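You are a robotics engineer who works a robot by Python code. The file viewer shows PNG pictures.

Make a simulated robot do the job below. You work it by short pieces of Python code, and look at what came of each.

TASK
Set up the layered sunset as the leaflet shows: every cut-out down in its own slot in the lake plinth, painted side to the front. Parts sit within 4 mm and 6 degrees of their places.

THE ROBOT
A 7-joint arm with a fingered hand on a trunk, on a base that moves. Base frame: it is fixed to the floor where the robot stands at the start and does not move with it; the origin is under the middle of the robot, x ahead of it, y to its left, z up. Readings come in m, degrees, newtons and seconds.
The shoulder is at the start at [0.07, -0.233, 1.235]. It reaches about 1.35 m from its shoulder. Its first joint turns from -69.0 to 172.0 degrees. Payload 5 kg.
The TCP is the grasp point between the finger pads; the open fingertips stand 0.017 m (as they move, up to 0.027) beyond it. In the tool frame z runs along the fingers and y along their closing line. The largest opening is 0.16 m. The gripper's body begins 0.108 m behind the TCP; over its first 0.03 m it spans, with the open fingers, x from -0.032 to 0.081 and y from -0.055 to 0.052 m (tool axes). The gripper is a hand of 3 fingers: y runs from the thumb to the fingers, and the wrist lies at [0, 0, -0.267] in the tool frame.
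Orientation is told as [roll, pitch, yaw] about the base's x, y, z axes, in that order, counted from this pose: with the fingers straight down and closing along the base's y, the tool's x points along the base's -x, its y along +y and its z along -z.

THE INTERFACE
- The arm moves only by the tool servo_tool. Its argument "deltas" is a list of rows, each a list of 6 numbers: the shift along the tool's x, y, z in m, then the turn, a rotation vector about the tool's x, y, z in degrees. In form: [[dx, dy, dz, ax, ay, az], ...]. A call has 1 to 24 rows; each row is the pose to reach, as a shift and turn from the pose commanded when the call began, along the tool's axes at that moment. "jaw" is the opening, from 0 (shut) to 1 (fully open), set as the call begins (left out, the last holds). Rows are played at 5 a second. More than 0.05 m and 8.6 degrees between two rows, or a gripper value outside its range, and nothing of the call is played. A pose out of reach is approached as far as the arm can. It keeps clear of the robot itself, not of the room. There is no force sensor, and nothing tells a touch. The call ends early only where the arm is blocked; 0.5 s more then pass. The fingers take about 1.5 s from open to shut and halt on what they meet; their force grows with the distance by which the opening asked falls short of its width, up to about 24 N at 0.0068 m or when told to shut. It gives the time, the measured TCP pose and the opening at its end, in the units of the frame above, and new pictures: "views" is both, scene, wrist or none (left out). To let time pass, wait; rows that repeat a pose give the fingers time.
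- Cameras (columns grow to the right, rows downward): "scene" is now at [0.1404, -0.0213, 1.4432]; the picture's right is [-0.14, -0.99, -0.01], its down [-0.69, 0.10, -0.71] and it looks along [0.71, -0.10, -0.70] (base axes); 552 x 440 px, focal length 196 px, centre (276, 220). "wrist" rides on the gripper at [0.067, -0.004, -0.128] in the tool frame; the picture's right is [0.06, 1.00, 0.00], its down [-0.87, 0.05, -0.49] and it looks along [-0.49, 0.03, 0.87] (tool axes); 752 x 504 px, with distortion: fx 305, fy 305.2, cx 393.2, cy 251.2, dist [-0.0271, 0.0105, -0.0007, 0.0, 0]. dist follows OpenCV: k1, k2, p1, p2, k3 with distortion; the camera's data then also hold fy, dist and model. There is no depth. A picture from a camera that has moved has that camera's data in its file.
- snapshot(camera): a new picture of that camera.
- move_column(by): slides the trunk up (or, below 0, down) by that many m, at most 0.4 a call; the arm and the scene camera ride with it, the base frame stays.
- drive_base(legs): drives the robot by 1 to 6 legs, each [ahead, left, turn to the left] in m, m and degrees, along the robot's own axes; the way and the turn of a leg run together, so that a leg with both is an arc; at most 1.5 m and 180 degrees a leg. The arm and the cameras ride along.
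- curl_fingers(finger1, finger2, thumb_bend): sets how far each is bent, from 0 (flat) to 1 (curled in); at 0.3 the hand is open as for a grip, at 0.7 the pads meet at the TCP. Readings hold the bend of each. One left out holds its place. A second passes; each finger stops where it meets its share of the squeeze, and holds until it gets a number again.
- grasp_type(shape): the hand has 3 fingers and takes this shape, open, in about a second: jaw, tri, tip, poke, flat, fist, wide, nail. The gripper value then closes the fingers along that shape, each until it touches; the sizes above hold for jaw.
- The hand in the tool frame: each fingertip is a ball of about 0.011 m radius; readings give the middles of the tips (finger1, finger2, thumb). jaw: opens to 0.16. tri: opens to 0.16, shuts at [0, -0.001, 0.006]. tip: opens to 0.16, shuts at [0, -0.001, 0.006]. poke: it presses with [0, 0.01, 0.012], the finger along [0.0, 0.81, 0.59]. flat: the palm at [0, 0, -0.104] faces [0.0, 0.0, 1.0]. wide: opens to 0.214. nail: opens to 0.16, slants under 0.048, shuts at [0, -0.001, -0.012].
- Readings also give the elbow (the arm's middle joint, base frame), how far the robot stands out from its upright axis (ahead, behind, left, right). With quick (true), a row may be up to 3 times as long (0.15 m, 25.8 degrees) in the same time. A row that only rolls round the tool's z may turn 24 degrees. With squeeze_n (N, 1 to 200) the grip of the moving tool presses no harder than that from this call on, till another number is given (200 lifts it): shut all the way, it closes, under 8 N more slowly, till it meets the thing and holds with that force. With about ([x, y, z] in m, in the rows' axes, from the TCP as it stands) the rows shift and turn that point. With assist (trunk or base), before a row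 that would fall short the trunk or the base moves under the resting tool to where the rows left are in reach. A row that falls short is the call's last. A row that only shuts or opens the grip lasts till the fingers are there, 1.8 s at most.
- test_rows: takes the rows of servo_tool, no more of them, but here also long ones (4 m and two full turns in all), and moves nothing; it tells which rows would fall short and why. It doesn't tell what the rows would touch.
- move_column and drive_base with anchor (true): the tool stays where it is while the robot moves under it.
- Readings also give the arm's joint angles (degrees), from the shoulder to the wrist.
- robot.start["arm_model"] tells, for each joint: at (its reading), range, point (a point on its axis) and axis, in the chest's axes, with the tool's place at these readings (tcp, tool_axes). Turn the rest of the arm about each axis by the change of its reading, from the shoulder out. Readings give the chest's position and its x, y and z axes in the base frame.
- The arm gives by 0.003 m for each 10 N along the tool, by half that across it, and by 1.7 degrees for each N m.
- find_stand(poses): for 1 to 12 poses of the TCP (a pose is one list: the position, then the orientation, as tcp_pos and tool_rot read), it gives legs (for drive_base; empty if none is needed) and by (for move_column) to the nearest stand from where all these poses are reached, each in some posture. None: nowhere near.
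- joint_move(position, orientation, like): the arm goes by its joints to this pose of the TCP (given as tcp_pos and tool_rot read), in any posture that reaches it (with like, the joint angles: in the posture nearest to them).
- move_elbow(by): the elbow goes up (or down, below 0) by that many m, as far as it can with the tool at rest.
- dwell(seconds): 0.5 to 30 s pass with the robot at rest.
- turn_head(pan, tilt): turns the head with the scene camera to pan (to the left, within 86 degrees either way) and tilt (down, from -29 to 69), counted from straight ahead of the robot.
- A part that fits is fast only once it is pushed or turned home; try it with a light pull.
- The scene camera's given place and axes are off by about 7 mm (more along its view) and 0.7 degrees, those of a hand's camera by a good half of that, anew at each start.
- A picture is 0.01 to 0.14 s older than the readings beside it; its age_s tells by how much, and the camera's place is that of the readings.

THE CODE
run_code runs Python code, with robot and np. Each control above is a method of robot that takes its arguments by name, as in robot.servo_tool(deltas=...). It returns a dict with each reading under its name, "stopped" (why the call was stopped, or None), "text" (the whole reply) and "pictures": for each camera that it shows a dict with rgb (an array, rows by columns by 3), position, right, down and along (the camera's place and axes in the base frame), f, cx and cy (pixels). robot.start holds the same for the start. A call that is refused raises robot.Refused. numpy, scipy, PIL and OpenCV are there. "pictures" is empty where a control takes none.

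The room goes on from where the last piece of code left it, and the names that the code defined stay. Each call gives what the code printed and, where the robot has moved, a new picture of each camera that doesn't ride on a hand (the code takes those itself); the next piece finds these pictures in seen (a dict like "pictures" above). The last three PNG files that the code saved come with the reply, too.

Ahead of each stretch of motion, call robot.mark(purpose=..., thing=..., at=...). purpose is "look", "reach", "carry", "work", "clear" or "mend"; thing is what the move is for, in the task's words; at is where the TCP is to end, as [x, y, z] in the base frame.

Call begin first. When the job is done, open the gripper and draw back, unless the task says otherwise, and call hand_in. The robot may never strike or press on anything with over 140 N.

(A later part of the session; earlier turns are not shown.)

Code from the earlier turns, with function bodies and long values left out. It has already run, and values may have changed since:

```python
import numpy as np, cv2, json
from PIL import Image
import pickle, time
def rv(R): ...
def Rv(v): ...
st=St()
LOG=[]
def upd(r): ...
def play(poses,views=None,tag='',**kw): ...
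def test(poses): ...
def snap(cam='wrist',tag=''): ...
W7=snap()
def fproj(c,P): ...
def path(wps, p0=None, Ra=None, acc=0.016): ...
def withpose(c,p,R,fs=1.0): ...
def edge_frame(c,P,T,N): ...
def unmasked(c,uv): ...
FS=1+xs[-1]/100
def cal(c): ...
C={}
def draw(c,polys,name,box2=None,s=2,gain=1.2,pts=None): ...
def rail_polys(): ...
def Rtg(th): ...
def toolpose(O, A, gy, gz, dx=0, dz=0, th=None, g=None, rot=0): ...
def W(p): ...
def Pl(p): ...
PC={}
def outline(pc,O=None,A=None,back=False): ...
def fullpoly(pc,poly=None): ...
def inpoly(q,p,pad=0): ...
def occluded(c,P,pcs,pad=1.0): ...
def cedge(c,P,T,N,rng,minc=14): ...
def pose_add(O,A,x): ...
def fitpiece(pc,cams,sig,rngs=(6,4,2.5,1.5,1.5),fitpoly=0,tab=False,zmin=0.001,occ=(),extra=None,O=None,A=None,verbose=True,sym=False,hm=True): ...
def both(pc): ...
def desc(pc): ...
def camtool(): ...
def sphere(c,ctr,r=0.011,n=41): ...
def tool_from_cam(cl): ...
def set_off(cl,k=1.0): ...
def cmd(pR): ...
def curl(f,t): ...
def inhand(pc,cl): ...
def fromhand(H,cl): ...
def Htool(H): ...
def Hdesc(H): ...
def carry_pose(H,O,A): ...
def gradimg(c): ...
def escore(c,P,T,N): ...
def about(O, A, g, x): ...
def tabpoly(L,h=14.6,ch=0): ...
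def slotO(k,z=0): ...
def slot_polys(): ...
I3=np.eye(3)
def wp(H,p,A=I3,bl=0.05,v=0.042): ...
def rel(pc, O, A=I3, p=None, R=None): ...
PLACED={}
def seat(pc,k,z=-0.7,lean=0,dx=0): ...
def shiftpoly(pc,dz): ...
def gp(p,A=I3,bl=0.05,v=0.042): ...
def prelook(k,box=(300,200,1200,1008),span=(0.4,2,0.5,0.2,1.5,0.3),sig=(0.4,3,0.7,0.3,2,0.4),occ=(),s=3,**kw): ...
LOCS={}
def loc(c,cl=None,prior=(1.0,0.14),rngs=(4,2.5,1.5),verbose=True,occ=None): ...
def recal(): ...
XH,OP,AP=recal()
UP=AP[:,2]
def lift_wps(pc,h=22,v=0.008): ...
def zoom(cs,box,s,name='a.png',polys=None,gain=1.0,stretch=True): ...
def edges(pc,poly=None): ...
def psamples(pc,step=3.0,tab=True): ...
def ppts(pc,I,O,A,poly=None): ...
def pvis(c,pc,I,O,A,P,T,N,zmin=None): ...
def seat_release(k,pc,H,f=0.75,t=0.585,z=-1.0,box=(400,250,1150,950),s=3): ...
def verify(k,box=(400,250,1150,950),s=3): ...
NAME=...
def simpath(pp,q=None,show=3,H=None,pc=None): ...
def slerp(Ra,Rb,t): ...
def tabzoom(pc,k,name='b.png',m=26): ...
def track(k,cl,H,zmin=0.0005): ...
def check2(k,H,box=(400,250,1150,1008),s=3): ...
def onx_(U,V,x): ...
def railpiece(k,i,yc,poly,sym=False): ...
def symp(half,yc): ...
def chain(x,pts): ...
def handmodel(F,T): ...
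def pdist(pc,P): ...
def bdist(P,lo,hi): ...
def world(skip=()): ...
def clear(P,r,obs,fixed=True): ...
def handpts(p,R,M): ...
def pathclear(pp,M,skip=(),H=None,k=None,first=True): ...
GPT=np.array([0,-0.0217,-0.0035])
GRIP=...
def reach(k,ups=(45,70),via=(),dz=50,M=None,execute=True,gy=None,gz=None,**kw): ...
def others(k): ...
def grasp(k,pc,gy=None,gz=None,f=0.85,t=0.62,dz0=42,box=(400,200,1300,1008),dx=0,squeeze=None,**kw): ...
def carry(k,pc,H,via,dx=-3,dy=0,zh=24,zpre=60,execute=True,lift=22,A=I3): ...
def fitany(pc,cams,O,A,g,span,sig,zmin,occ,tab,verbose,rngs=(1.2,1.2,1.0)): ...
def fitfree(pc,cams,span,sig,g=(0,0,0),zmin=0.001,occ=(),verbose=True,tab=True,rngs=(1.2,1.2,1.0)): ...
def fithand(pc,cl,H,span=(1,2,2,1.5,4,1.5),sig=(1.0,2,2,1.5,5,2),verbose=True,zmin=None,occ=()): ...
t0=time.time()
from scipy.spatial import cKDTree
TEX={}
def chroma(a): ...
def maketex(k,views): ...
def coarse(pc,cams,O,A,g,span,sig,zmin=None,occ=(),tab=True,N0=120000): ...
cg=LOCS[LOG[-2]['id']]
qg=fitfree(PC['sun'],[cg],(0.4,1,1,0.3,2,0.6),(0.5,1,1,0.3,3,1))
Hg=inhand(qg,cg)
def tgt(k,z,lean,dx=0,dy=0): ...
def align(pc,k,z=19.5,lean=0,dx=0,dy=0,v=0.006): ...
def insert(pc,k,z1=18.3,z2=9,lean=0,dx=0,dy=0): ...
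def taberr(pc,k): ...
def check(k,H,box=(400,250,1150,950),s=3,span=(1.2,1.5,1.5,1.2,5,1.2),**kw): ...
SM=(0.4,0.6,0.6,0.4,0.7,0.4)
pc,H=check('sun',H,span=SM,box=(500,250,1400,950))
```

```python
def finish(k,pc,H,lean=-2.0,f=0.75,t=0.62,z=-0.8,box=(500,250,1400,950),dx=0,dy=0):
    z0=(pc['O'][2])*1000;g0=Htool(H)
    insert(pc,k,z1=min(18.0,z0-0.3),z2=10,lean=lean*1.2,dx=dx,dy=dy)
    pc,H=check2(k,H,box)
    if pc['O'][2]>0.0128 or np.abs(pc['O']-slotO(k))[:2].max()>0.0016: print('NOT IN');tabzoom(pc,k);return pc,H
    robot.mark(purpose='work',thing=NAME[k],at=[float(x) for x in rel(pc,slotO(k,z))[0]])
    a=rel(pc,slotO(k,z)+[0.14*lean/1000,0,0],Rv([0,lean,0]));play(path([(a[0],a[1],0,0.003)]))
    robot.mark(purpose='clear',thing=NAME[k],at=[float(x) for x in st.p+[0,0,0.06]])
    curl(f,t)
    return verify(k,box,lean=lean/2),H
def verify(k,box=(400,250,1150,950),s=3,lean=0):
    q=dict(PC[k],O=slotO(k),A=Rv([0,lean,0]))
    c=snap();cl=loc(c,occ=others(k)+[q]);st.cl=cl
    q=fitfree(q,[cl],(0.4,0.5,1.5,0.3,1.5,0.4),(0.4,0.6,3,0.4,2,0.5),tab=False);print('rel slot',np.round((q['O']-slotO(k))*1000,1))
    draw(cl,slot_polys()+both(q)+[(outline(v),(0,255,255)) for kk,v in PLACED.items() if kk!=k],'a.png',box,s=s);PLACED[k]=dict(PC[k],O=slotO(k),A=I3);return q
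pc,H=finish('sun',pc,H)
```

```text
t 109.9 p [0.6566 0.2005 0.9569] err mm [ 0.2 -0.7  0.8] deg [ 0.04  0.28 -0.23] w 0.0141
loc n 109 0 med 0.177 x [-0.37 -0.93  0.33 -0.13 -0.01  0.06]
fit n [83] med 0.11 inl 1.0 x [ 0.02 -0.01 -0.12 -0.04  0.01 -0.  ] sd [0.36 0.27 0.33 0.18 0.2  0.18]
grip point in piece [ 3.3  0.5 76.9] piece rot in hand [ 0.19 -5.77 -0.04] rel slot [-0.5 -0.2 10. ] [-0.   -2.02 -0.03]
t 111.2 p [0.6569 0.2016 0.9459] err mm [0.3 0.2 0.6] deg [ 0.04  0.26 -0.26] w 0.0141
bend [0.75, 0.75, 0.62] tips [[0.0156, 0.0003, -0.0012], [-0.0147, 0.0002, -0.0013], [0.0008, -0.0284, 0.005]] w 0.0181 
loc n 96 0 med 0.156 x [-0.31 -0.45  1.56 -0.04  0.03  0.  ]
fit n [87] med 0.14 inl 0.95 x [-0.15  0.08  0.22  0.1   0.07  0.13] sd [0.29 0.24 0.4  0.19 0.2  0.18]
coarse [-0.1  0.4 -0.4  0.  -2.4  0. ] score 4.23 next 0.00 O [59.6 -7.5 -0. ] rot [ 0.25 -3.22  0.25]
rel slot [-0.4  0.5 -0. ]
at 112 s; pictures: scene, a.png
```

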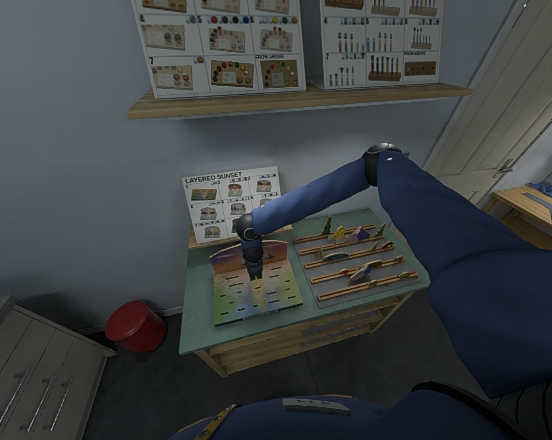

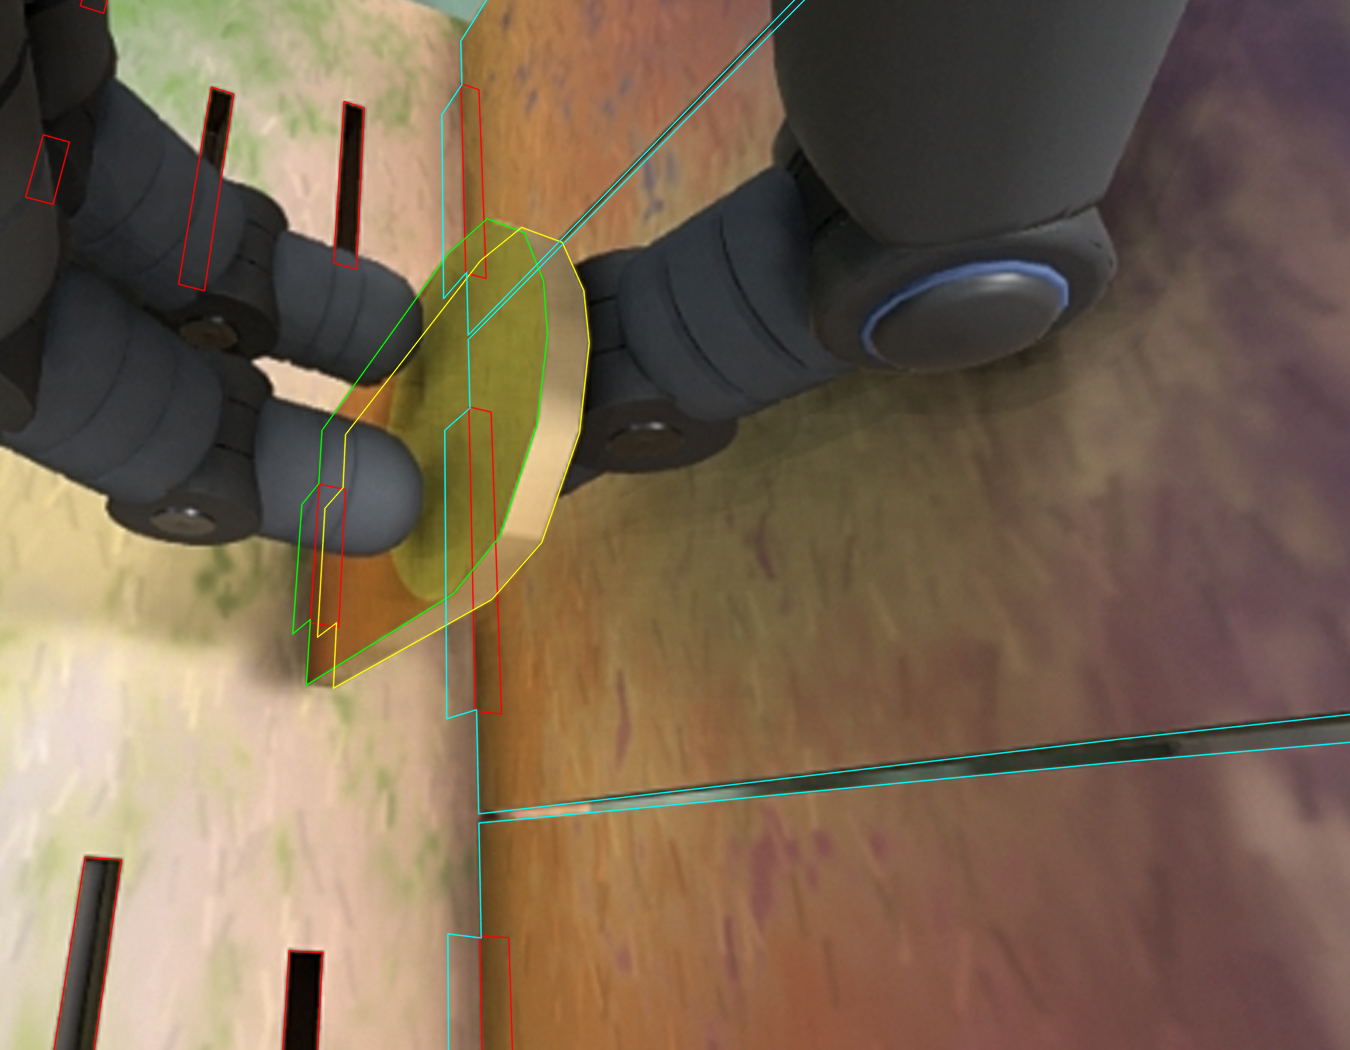

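```python
TH=18.5;GPT=np.array([0,-0.0185,-0.0046])
FT={0.62:[(27.2,5.6),(45.3,-13.8),(57.3,-55.9)],0.70:[(11,6),(32,-11.5),(50,-52.5)],0.75:[(0,-1),(23.7,-13),(45.8,-52)],0.79:[(-7.5,-8),(18.5,-17.1),(43.6,-52.5)],0.81:[(-11.5,-11.5),(14,-18.4),(42.6,-52.3)]}
TT={0.55:[(-41.5,5.4),(-50.3,-19.5),(-67.2,-58.7)],0.62:[(-28.3,5.4),(-39.1,-18.3),(-60.3,-55.4)],0.70:[(-12,5.2),(-26.5,-17),(-52.5,-52)]}
def interp(T,b): ks=sorted(T);return [tuple(np.interp(b,ks,[T[k][j][i] for k in ks]) for i in (0,1)) for j in range(3)]
def hand(f,t):
    F=interp(FT,f);T=interp(TT,t)
    return handmodel([F[0]+(10.5,),F[1]+(10.5,),F[2]+(12.5,),(42,-112,15)],[T[0]+(10,),T[1]+(11,),T[2]+(13,),(-49,-112,16)])
HOPEN=hand(0.71,0.62);HSHUT=hand(0.79,0.62)
BACK=AP[:,0]
def reach(k,ups=(45,70),via=(),dz=50,M=None,execute=True,gy=None,gz=None,back=2.5,dx=4.5,hi=25,**kw):
    pc=PC[k];gy=GRIP[k][0] if gy is None else gy;gz=GRIP[k][1] if gz is None else gz
    pre=toolpose(pc['O'],pc['A'],gy,gz,dz=dz,dx=dx,**kw)
    w=[(st.p+UP*0.004+BACK*back/1000,st.R,0.002,0.005),(st.p+UP*ups[0]/1000+BACK*back/1000,st.R,0.005,0.016),(st.p+UP*ups[1]/1000-BACK*0.012,st.R,0.02,0.03)] if ups else []
    for v in via:
        w.append((toolpose(np.array(v[:3])/1000,I3,0,0,**kw)[0],slerp(st.R,pre[1],v[3] if len(v)>3 else 1),0.08,0.042))
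    h=toolpose(pc['O'],pc['A'],gy,gz,dz=dz+hi,dx=dx,**kw)
    pp=path(w+[(h[0],h[1],0.03,0.042),(pre[0],pre[1],0,0.02)])
    pathclear(pp,HOPEN if M is None else M);print(len(pp),test(pp[::-2][::-1])[:150] if not execute else '')
    if execute:
        robot.mark(purpose='reach',thing=NAME[k],at=[float(x) for x in toolpose(pc['O'],pc['A'],gy,gz,**kw)[0]]);play(pp)
    return pp
def fing(f,t=None):
    r=robot.curl_fingers(finger1=f,finger2=f,**({} if t is None else dict(thumb_bend=t)));upd(r);print('bend',r['bend'],'tips',r['fingertips'],'w',r['gripper_width'],r['stopped'] or '')
print(clear(*handpts(*tool_from_cam(st.cl),HOPEN),world(('sun',))))
pp=reach('mtL',ups=(52,75),via=[(30,-250,185),(50,-470,190)],execute=False)
```

```text
(np.float64(5.907858775489412), 'skyM')
hand  0:-4sun 1:-2sun 2:-2sun 3:0sun 4:11skyM 5:25skyM 19:12mtL 20:6mtL
21 every row is in reach
fingertips at the last pose, as now bent (base frame): [[0.794, -0.389, 1.0], [0.791, -0.359, 1.0], [0.822, -0.371, 1.004]]
at 112 s; pictures: scene
```

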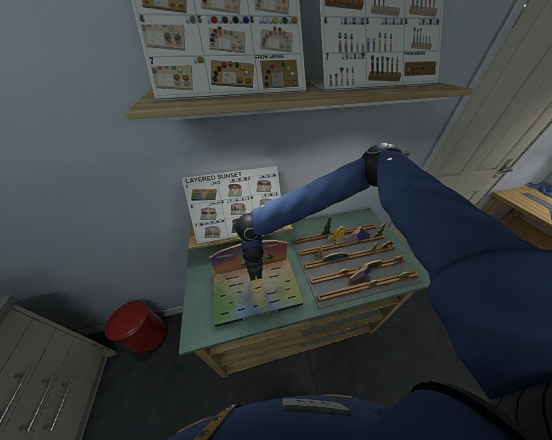

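```python
fing(0.71)
pp=reach('mtL',ups=(52,75),via=[(30,-250,185),(50,-470,190)],back=3)
def prelook(k,box=(300,150,1300,1008),span=(0.4,2,0.5,0.2,1.5,0.3),sig=(0.4,3,0.7,0.3,2,0.4),s=3,**kw):
    c=snap();cl=loc(c,occ=others(k)+[PC[k]]);q=fitfree(PC[k],[cl],span,sig,occ=others(k),**kw)
    draw(cl,rail_polys()+both(q)+[(outline(v),(0,255,255)) for v in others(k) if v['O'][1]<-0.3],'a.png',box,s=s);st.cl=cl;st.pre=(cl,q);return q
pc=prelook('mtL')
```

```text
bend [0.71, 0.71, 0.63] tips [[0.0161, 0.0084, 0.0043], [-0.0151, 0.0079, 0.005], [0.0, -0.028, 0.0065]] w 0.0244 
hand  0:-4sun 1:-2sun 2:-2sun 3:0sun 4:10skyM 5:24skyM 19:12mtL 20:6mtL
21 
t 118.5 p [ 0.7913 -0.3761  0.9968] err mm [-1.6 -1.3 -3.4] deg [-0.16 -0.07 -0.03] w 0.0243
loc n 0 261 med 0.094 x [-0.18  0.84  1.    0.06  0.02 -0.06]
fit n [88] med 0.12 inl 0.95 x [-0.13 -0.1   0.27 -0.12  0.01 -0.03] sd [0.35 0.14 0.6  0.24 0.23 0.19]
coarse [ 0.1 -0.1  0.   0.  -0.  -0.1] score 4.54 next 0.00 O [ 127.9 -604.2   -3.1] rot [-0.12 -0.22  0.01]
at 119 s; pictures: scene, a.png
```

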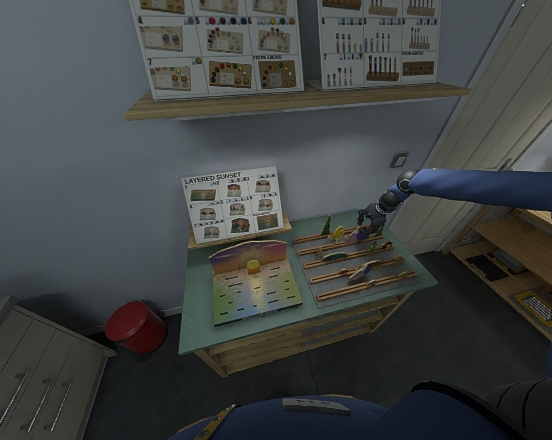

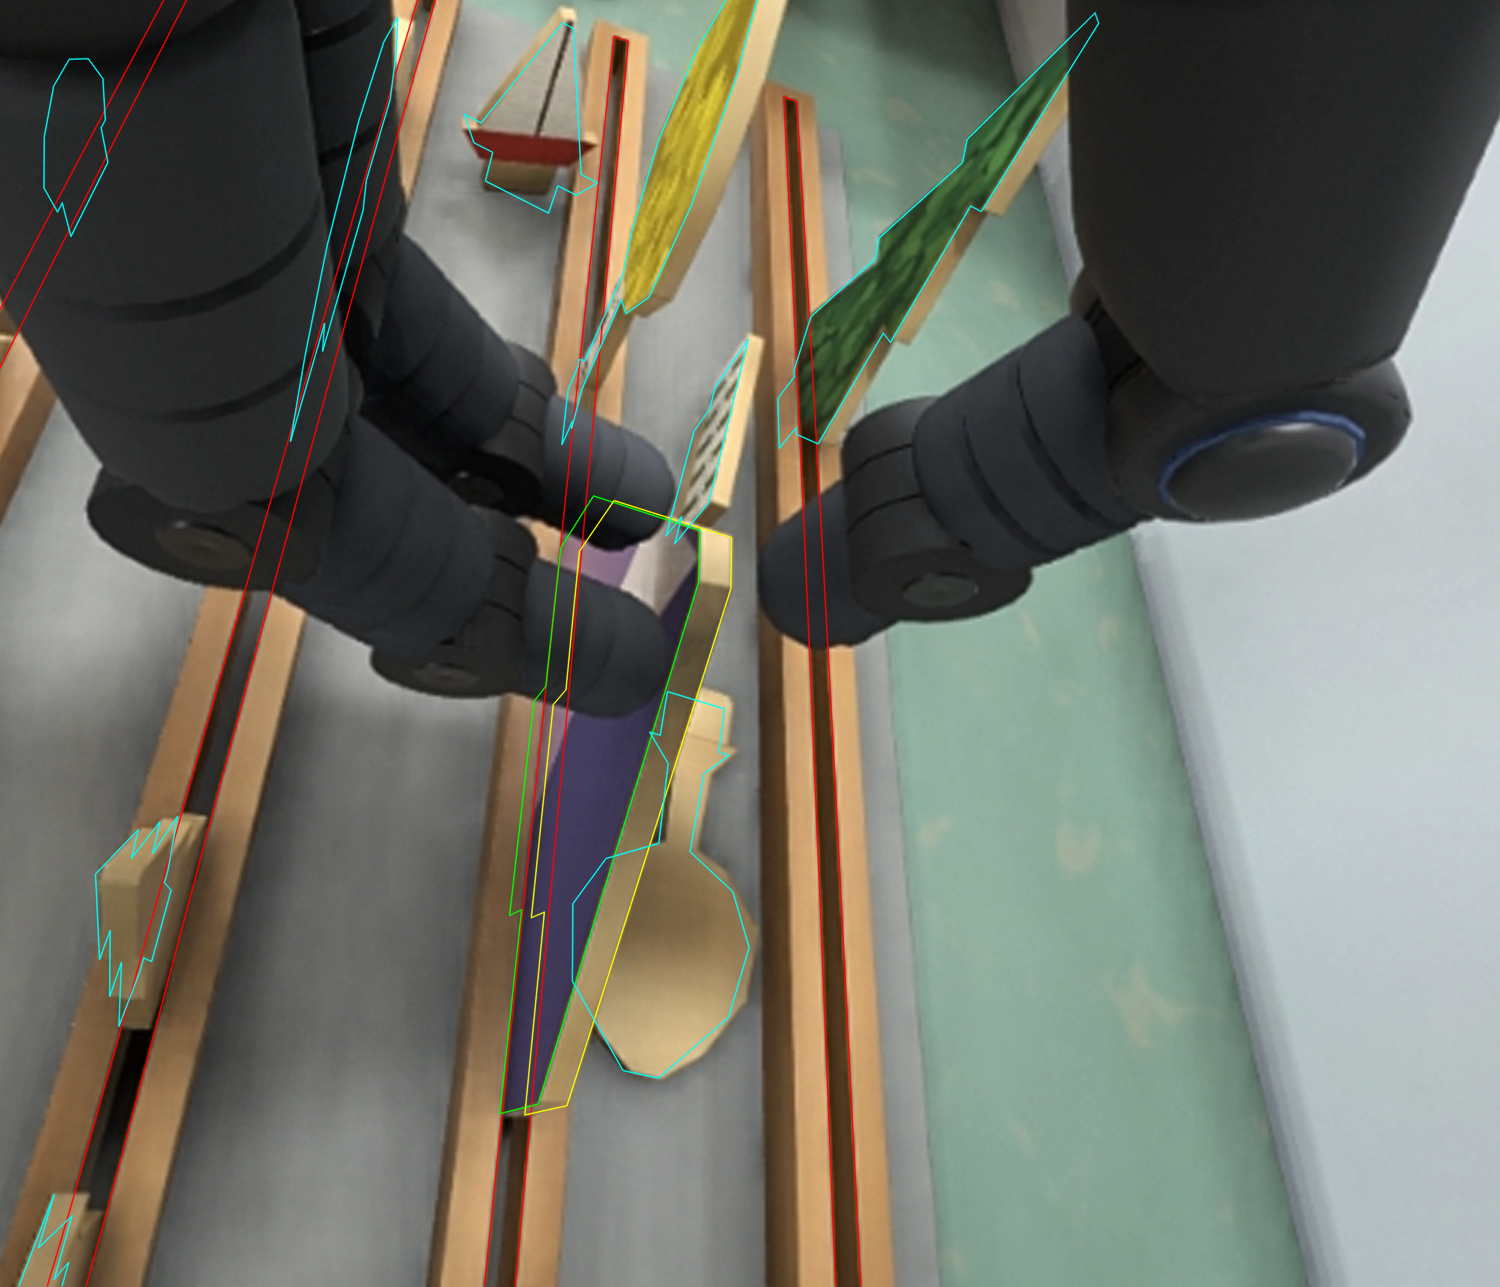

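```python
def grasp(k,pc,gy=None,gz=None,f=0.85,t=None,dz0=42,box=(400,200,1300,1008),dx0=4.5,dx=1.2,squeeze=None,texv=('W2','W3'),span=(0.5,1.5,2.5,0.6,2,0.6),**kw):
    gy=GRIP[k][0] if gy is None else gy;gz=GRIP[k][1] if gz is None else gz
    set_off(st.cl,0.85);P=lambda dz,dx: cmd(toolpose(pc['O'],pc['A'],gy,gz,dz=dz,dx=dx,**kw))
    play(path([P(dz0,dx0)+(0.004,0.01),P(5,dx0)+(0.003,0.012),P(0,dx)+(0,0.004)]),**({} if squeeze is None else dict(squeeze_n=squeeze)))
    fing(f,t)
    c=snap();cl=loc(c,occ=others(k)+[pc]);st.cl=cl
    maketex(k,[st.pre]+[(C[v],pc) for v in texv])
    q=fitfree(dict(pc,k=k,O=pc['O']+[0,0,0.001]),[cl],span,(0.7,2,3,1,3,1),occ=others(k))
    H=inhand(q,cl);print(Hdesc(H));draw(cl,both(q),'a.png',box,s=3);return q,H
pc,H=grasp('mtL',pc)
pp=carry('mtL',pc,H,[(120,-604,108),(20,-520,112),(15,-250,130),(25,60,140)],zpre=70,dy=2,execute=False)
```

```text
offset mm [0.7 0.  2.6] deg [ 0.12  0.03 -0.12]
t 119.9 p [ 0.7894 -0.3748  0.9524] err mm [-0.9  0.3 -0.7] deg [-0.09  0.08 -0.1 ] w 0.0243
bend [0.79, 0.79, 0.61] tips [[0.0149, -0.0095, -0.0066], [-0.0154, -0.0089, -0.0073], [0.0001, -0.0306, 0.0053]] w 0.0148 
loc n 0 216 med 0.091 x [-0.95  0.1   1.01 -0.05  0.05 -0.03]
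fit n [70] med 0.11 inl 0.97 x [-0.19  0.92 -0.01  0.58  0.08  0.6 ] sd [0.66 0.77 0.77 0.45 0.43 0.36]
coarse [ 0.2 -1.4  0.5 -0.1  1.3 -0.6] score 4.27 next 0.00 O [ 128.  -605.    -1.6] rot [ 0.3   1.07 -0.09]
grip point in piece [-1.2 11.2 84.9] piece rot in hand [ 0.39  0.94 -0.03]
hand  24:25skyL 25:16skyL 26:11skyL 27:6skyL
piece 0:-3rail2 1:-3rail2 2:-2rail2 3:9rail2 5:21birch 23:14sun 24:8sun 25:7sun 26:6sun 27:4plinth
28
every row is in reach
fingertips at the last pose, as now bent (base frame): [[0.652, 0.31, 0.986], [0.649, 0.34, 0.985], [0.675, 0.328, 0.982]]
at 121 s; pictures: scene, a.png
```

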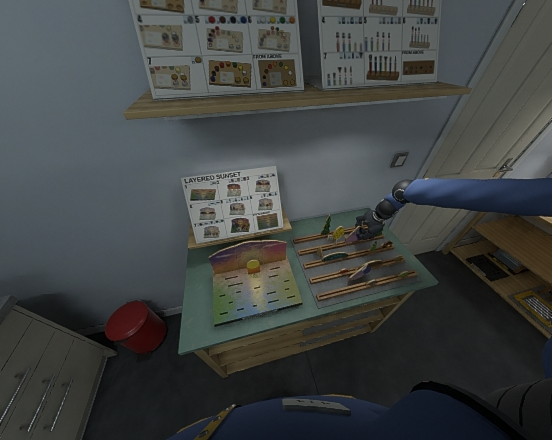

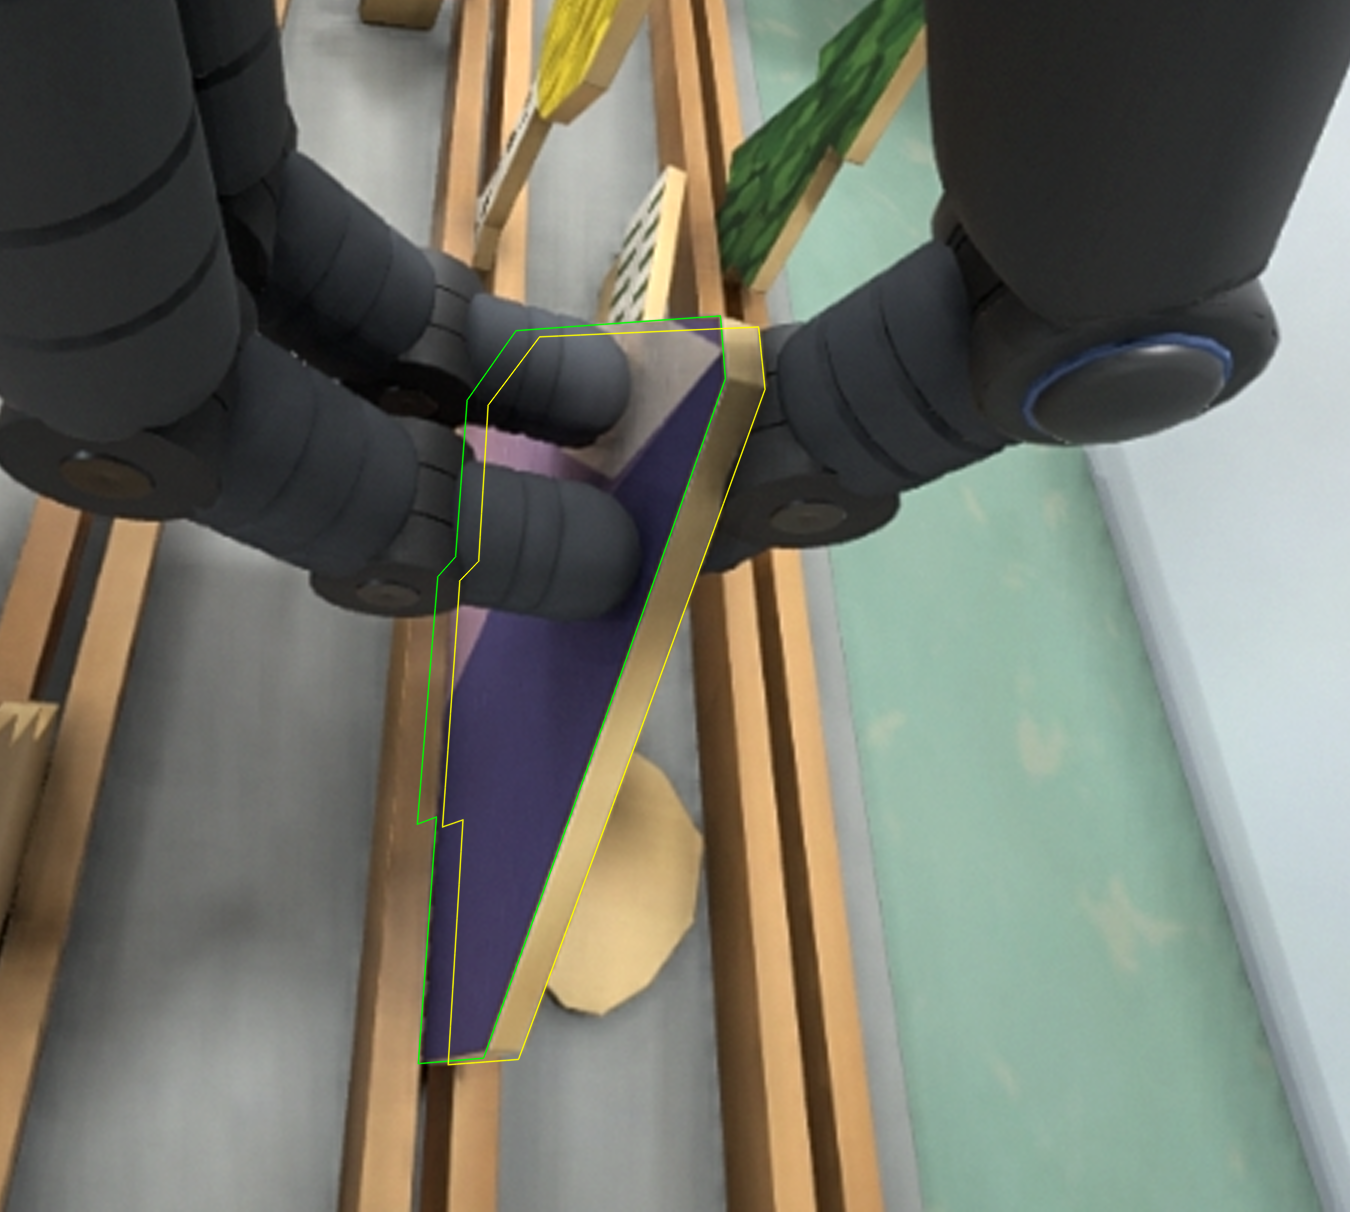

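```python
pp=carry('mtL',pc,H,[(120,-604,108),(20,-520,112),(15,-250,130),(25,60,140)],zpre=70,dy=2,dx=-4)
pc,H=check('mtL',H,box=(500,250,1400,1008));print(st.last['bend'],st.last['fingertips'])
def room(k,pc,lean,M=None,z=-0.8):
    p,R=tool_from_cam(st.cl);a=rel(pc,slotO(k,z),Rv([0,lean,0]),p,R);b=st.last['bend']
    print('hand room at seat',clear(*handpts(*a,hand(0.79,b[2]) if M is None else M),world((k,))))
room('mtL',pc,-2)
```

```text
hand  25:17skyL 26:12skyL 27:7skyL
piece 0:-3rail2 1:-3rail2 2:-2rail2 3:9rail2 5:21birch 23:14sun 24:8sun 25:8sun 26:6sun 27:4plinth
28
t 127.7 p [0.6449 0.3253 0.9746] err mm [ 1.7  1.7 -2.4] deg [ 0.02 -0.06 -0.03] w 0.0144
loc n 101 0 med 0.174 x [-0.55  0.12  0.53 -0.03 -0.01  0.  ]
fit n [110] med 0.13 inl 0.9 x [-0.53 -1.86  1.51  0.03 -0.41 -0.17] sd [0.24 0.29 0.66 0.39 0.22 0.18]
coarse [ 0.6  1.2 -0.1 -0.4  0.8  1.3] score 4.11 next 3.96 O [ 57.3 104.1  23.1] rot [-0.11  0.37  1.03]
grip point in piece [-0.9 11.9 83.6] piece rot in hand [0.26 1.37 1.04]
tab corner errors [-3.4  1.   7.1] [-2.3  1.   7.2]
[0.8, 0.8, 0.61] [[0.0146, -0.01, -0.0087], [-0.0147, -0.0109, -0.0072], [0.0001, -0.0306, 0.0053]]
hand room at seat (np.float64(7.189377873646681), 'skyL')
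at 128 s; pictures: scene, a.png, b.png
```

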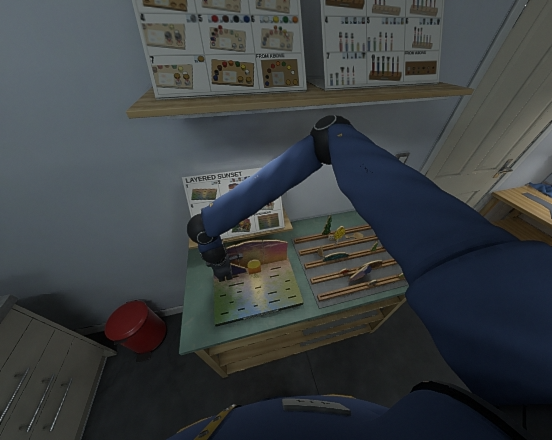

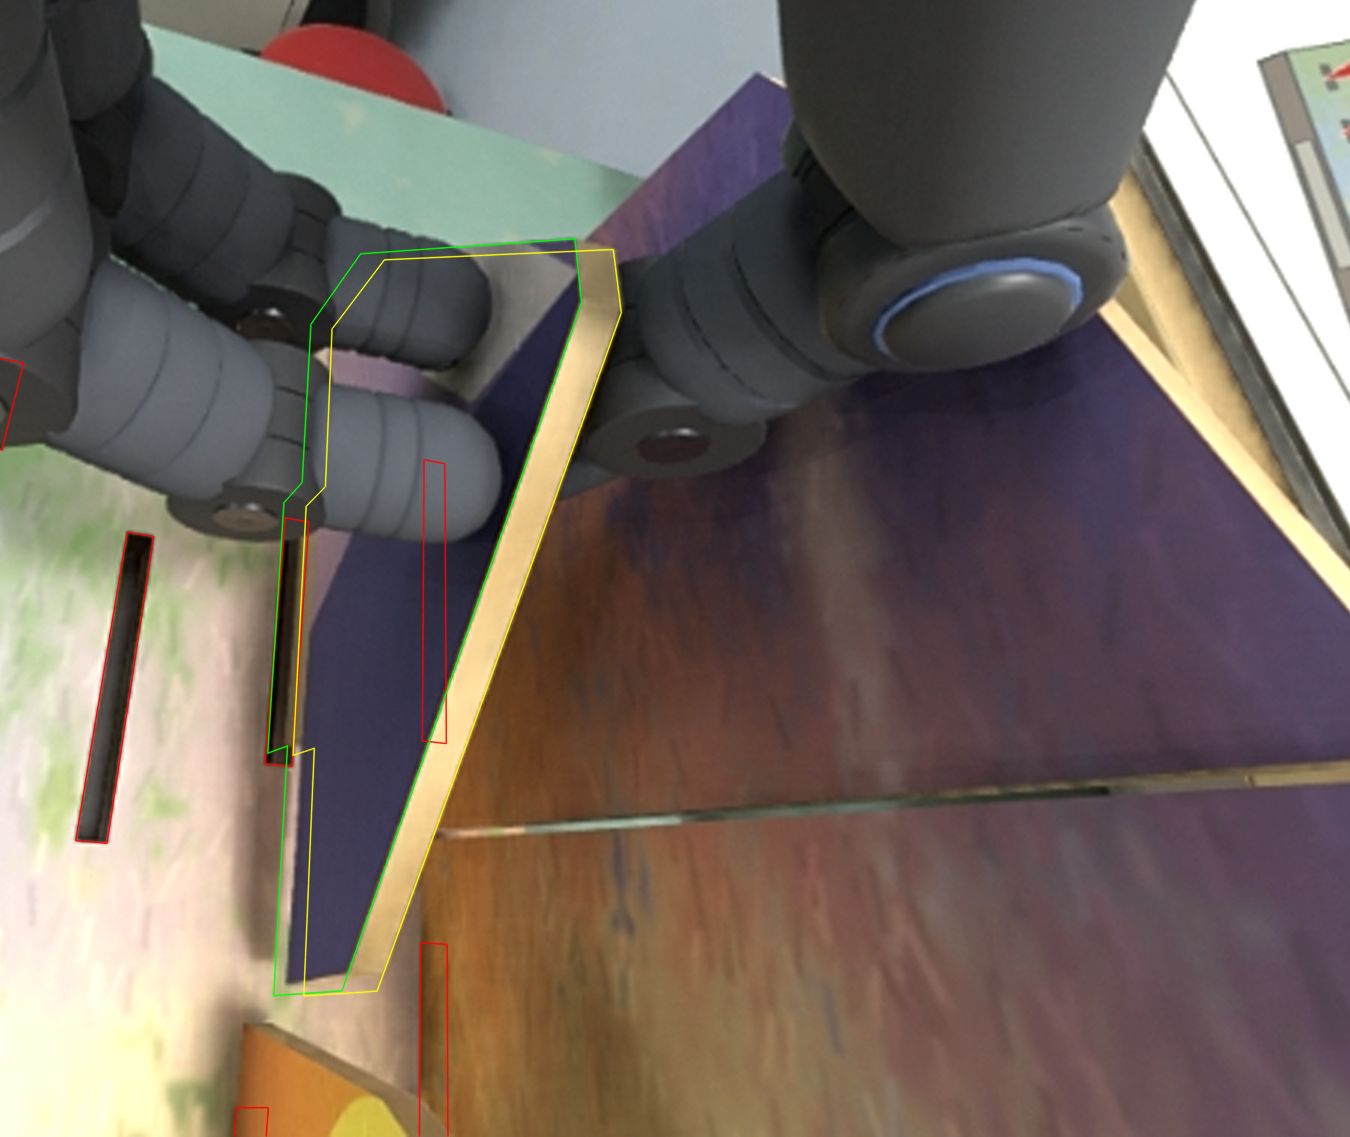

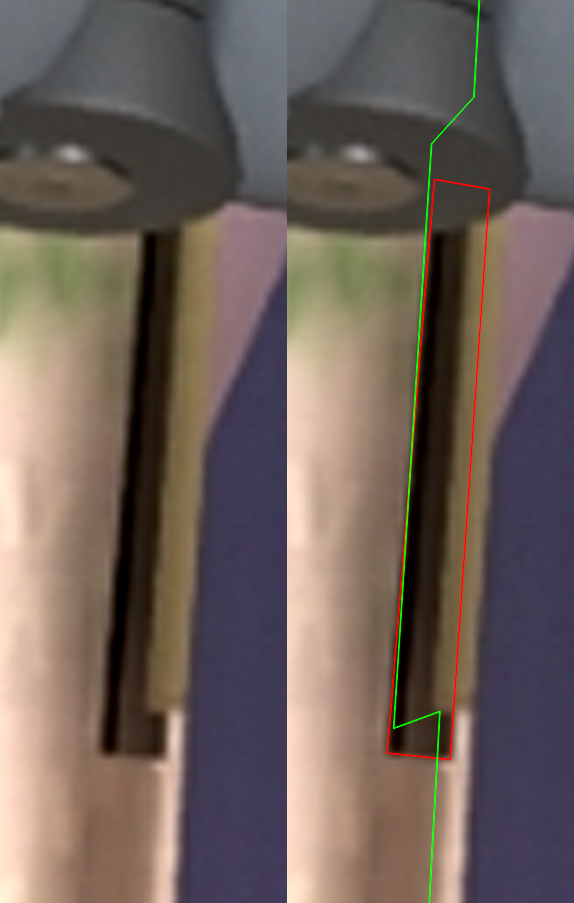

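```python
FT[0.3]=[(90.3,6),(83,-20),(66,-60)];TT[0.3]=[(-92.2,5),(-88,-22),(-71,-60)]
def bends(tips):
    ks=sorted(FT);f=np.interp(-(tips[0][1]+tips[1][1])*500,[-FT[k][0][0] for k in ks],ks);ks=sorted(TT);t=np.interp(tips[2][1]*1000,[TT[k][0][0] for k in ks],ks);return f,t
def geomask(S,pad):
    ct=withpose(W7,*camtool(),FS);m=np.zeros((504,752),np.uint8)
    for s in S:
        q=fproj(ct,sphere(ct,s[:3]/1000,s[3]/1000,17));cv2.fillConvexPoly(m,np.round(np.clip(q,-3000,3000)).astype(np.int32),1)
    return cv2.dilate(m,np.ones((2*pad+1,2*pad+1),np.uint8))>0
def hand_mask(c):
    f,t=bends(c['tips']);F=interp(FT,f);T=interp(TT,t)
    Fc=[F[0]+(10.3,),F[1]+(11,),F[2]+(13.5,),(42,-108,15)];Tc=[T[0]+(10,),T[1]+(11,),T[2]+(13,),(-49,-108,16)]
    fm=geomask(chain(15,Fc)+chain(-15,Fc)+[[21,F[1][0],F[1][1],8],[23,F[2][0],F[2][1],9]],2) if False else geomask(np.array(chain(15,Fc)+chain(-15,Fc)+[[21,F[1][0],F[1][1],8],[23,F[2][0],F[2][1],9]]),2)
    tm=geomask(np.array(chain(0,Tc)),6);a=c['rgb'].astype(int);m=((a.max(2)<120)&(a.max(2)-a.min(2)<22)).astype(np.uint8)
    m=cv2.erode(m,np.ones((5,5),np.uint8))>0
    out=fm|(tm&m);out[462:]=True;return out
for c in list(LOCS.values())+list(C.values())+LOG: c.pop('hm',None)
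cl=st.cl;m=hand_mask(cl);a=cl['rgb'].copy();a[m]=a[m]//2+np.array([80,0,0],np.uint8);Image.fromarray(a).rotate(180).resize((1504,1008)).save('c.png')
cg=LOCS[LOG[-2]['id']];maketex('mtL',[st.pre,(C['W2'],st.pre[1]),(C['W3'],st.pre[1])])
qg=fitfree(dict(st.pre[1],k='mtL'),[cg],(0.4,1,2,0.5,2,0.6),(0.5,1,3,0.6,3,1));Hg=inhand(qg,cg);print(Hdesc(Hg))
pc,H=fithand(PC['mtL'],cl,Hg,span=(1.2,1.5,1.5,1.2,5,1.2));tabzoom(pc,'mtL');taberr(pc,'mtL');room('mtL',pc,-2)
draw(cl,slot_polys()+both(pc),'a.png',(600,360,1000,960),s=5)
```

```text
fit n [88] med 0.1 inl 0.97 x [-0.14 -0.05  0.41  0.21 -0.05  0.04] sd [0.47 0.56 0.65 0.33 0.34 0.28]
coarse [ 0.2 -0.5  0.6  0.1  1.5 -0.1] score 4.54 next 0.00 O [ 128.  -604.9   -2. ] rot [ 0.14  1.24 -0.04]
grip point in piece [-1.4 10.8 85.3] piece rot in hand [0.23 1.11 0.02]
fit n [164] med 0.09 inl 0.99 x [ 0.11  0.71 -0.09  0.51  0.11  0.48] sd [0.15 0.29 0.46 0.29 0.14 0.14]
coarse [ 0.6 -0.   1.3  0.8 -1.8 -0.3] score 4.77 next 4.49 O [ 61.5 106.6  22.4] rot [ 0.91 -1.62 -0.05]
grip point in piece [-2.4 10.9 84.2] piece rot in hand [ 1.27 -0.61 -0.05]
tab corner errors [2.  3.8 6.9] [1.9 3.8 6. ]
hand room at seat (np.float64(6.514127870021426), 'skyL')
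at 128 s; pictures: c.png, b.png, a.png
```

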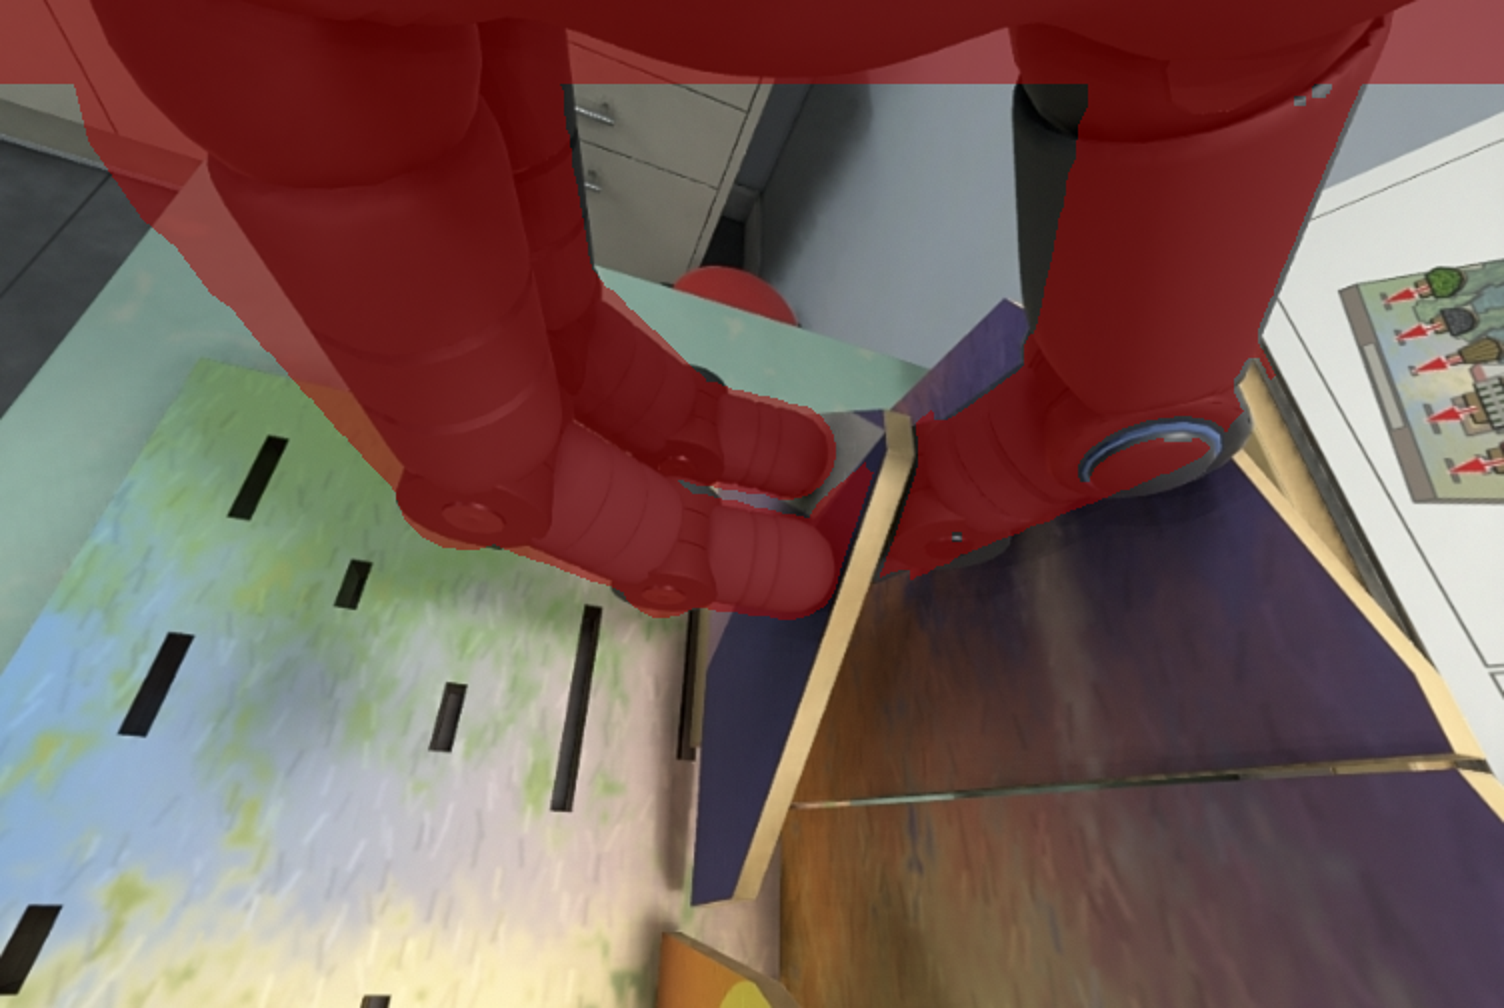

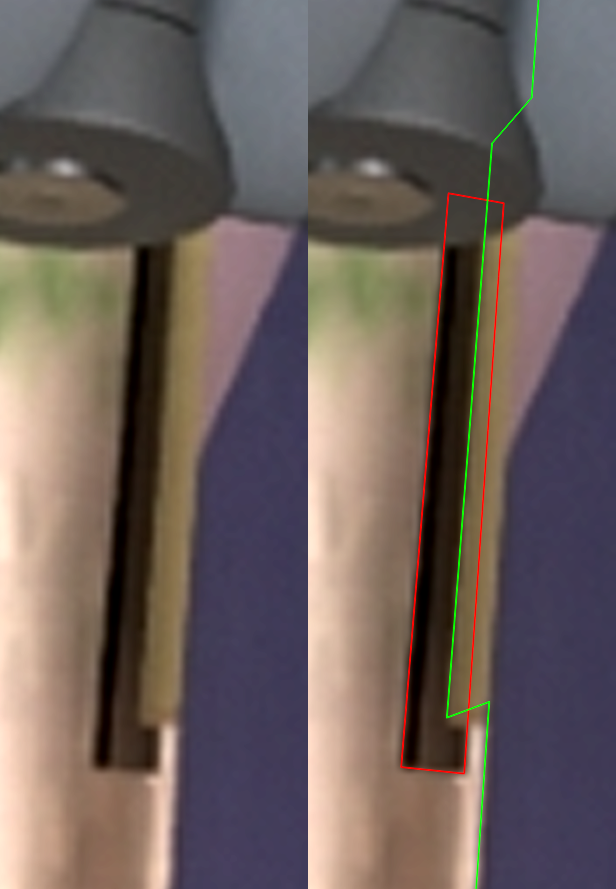

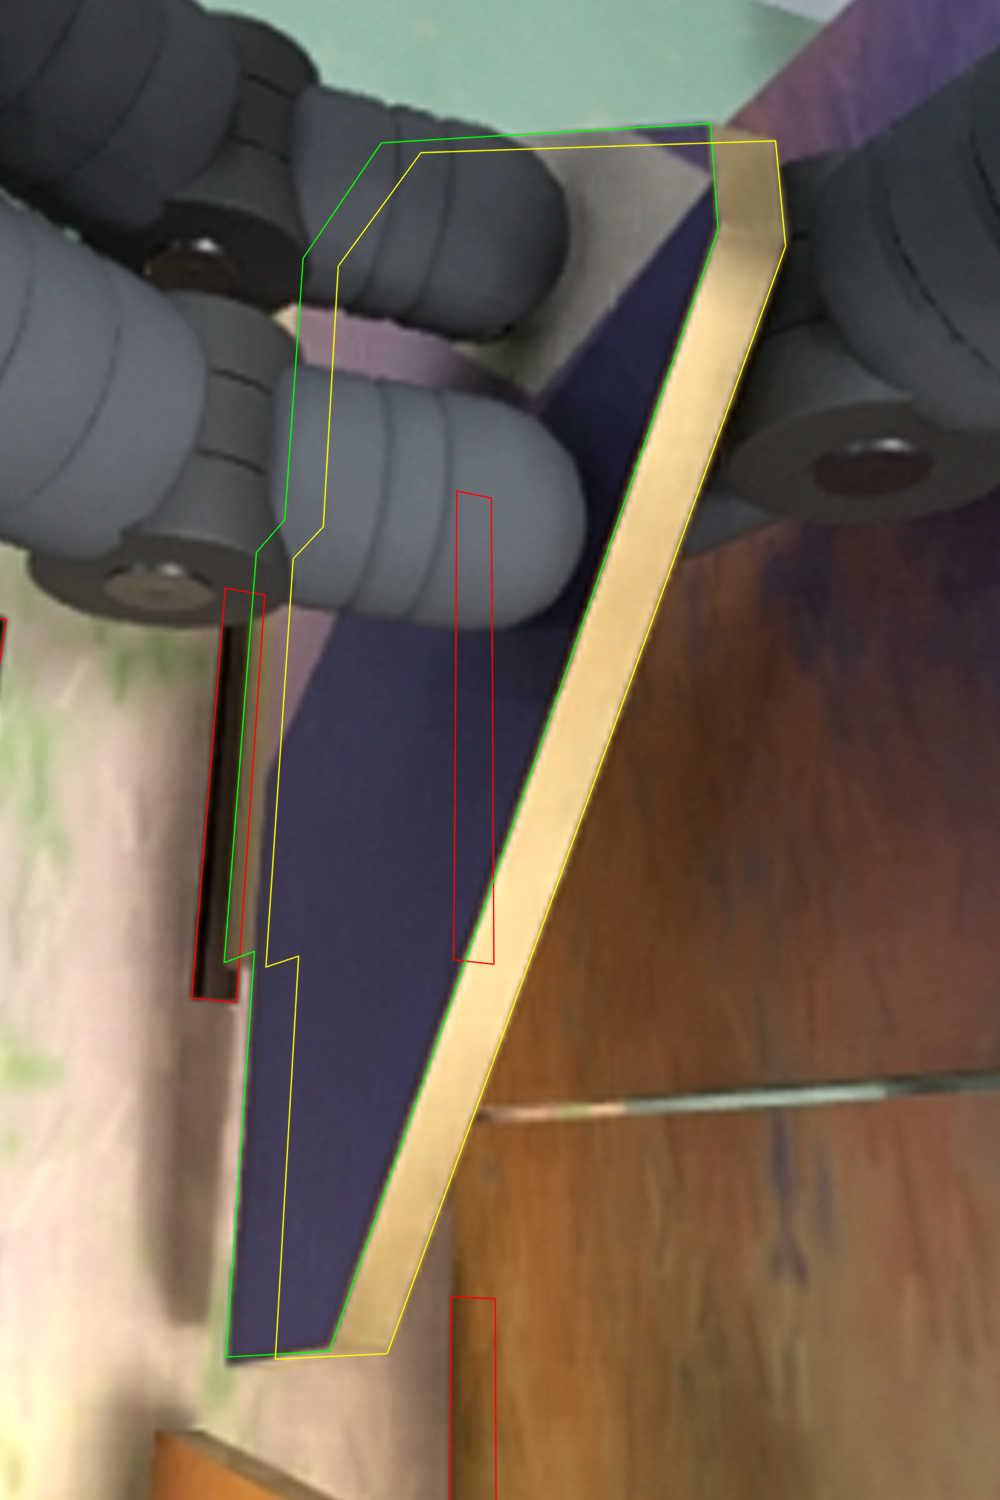

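```python
p=np.array(PC['mtL']['poly']);p[0,0]=75.4;p[-1,0]=-75.0;p[-2,0]=-70.6;PC['mtL']['poly']=[tuple(x) for x in p]
align(pc,'mtL',lean=-2.0,dy=0.6)
pc,H=check('mtL',H,span=SM,box=(500,250,1400,1008))
```

```text
t 128.4 p [0.6431 0.322  0.9717] err mm [ 2.3  0.4 -2.1] deg [0.12 0.02 0.04] w 0.0144
loc n 103 0 med 0.172 x [-0.32  0.25 -0.08  0.05  0.01  0.04]
fit n [163] med 0.11 inl 0.98 x [ 0.05  1.06 -0.49  0.6   0.25  0.7 ] sd [0.16 0.34 0.49 0.34 0.15 0.17]
coarse [-0.1  0.3 -0.2 -0.3 -0.  -0.4] score 4.82 next 0.00 O [ 59.9 104.9  19.2] rot [ 0.3  -1.82  0.15]
grip point in piece [-2.6 10.5 84.7] piece rot in hand [ 1.39 -0.42  0.17]
tab corner errors [0.3 2.  3.3] [0.5 2.  3. ]
at 128 s; pictures: scene, a.png, b.png
```

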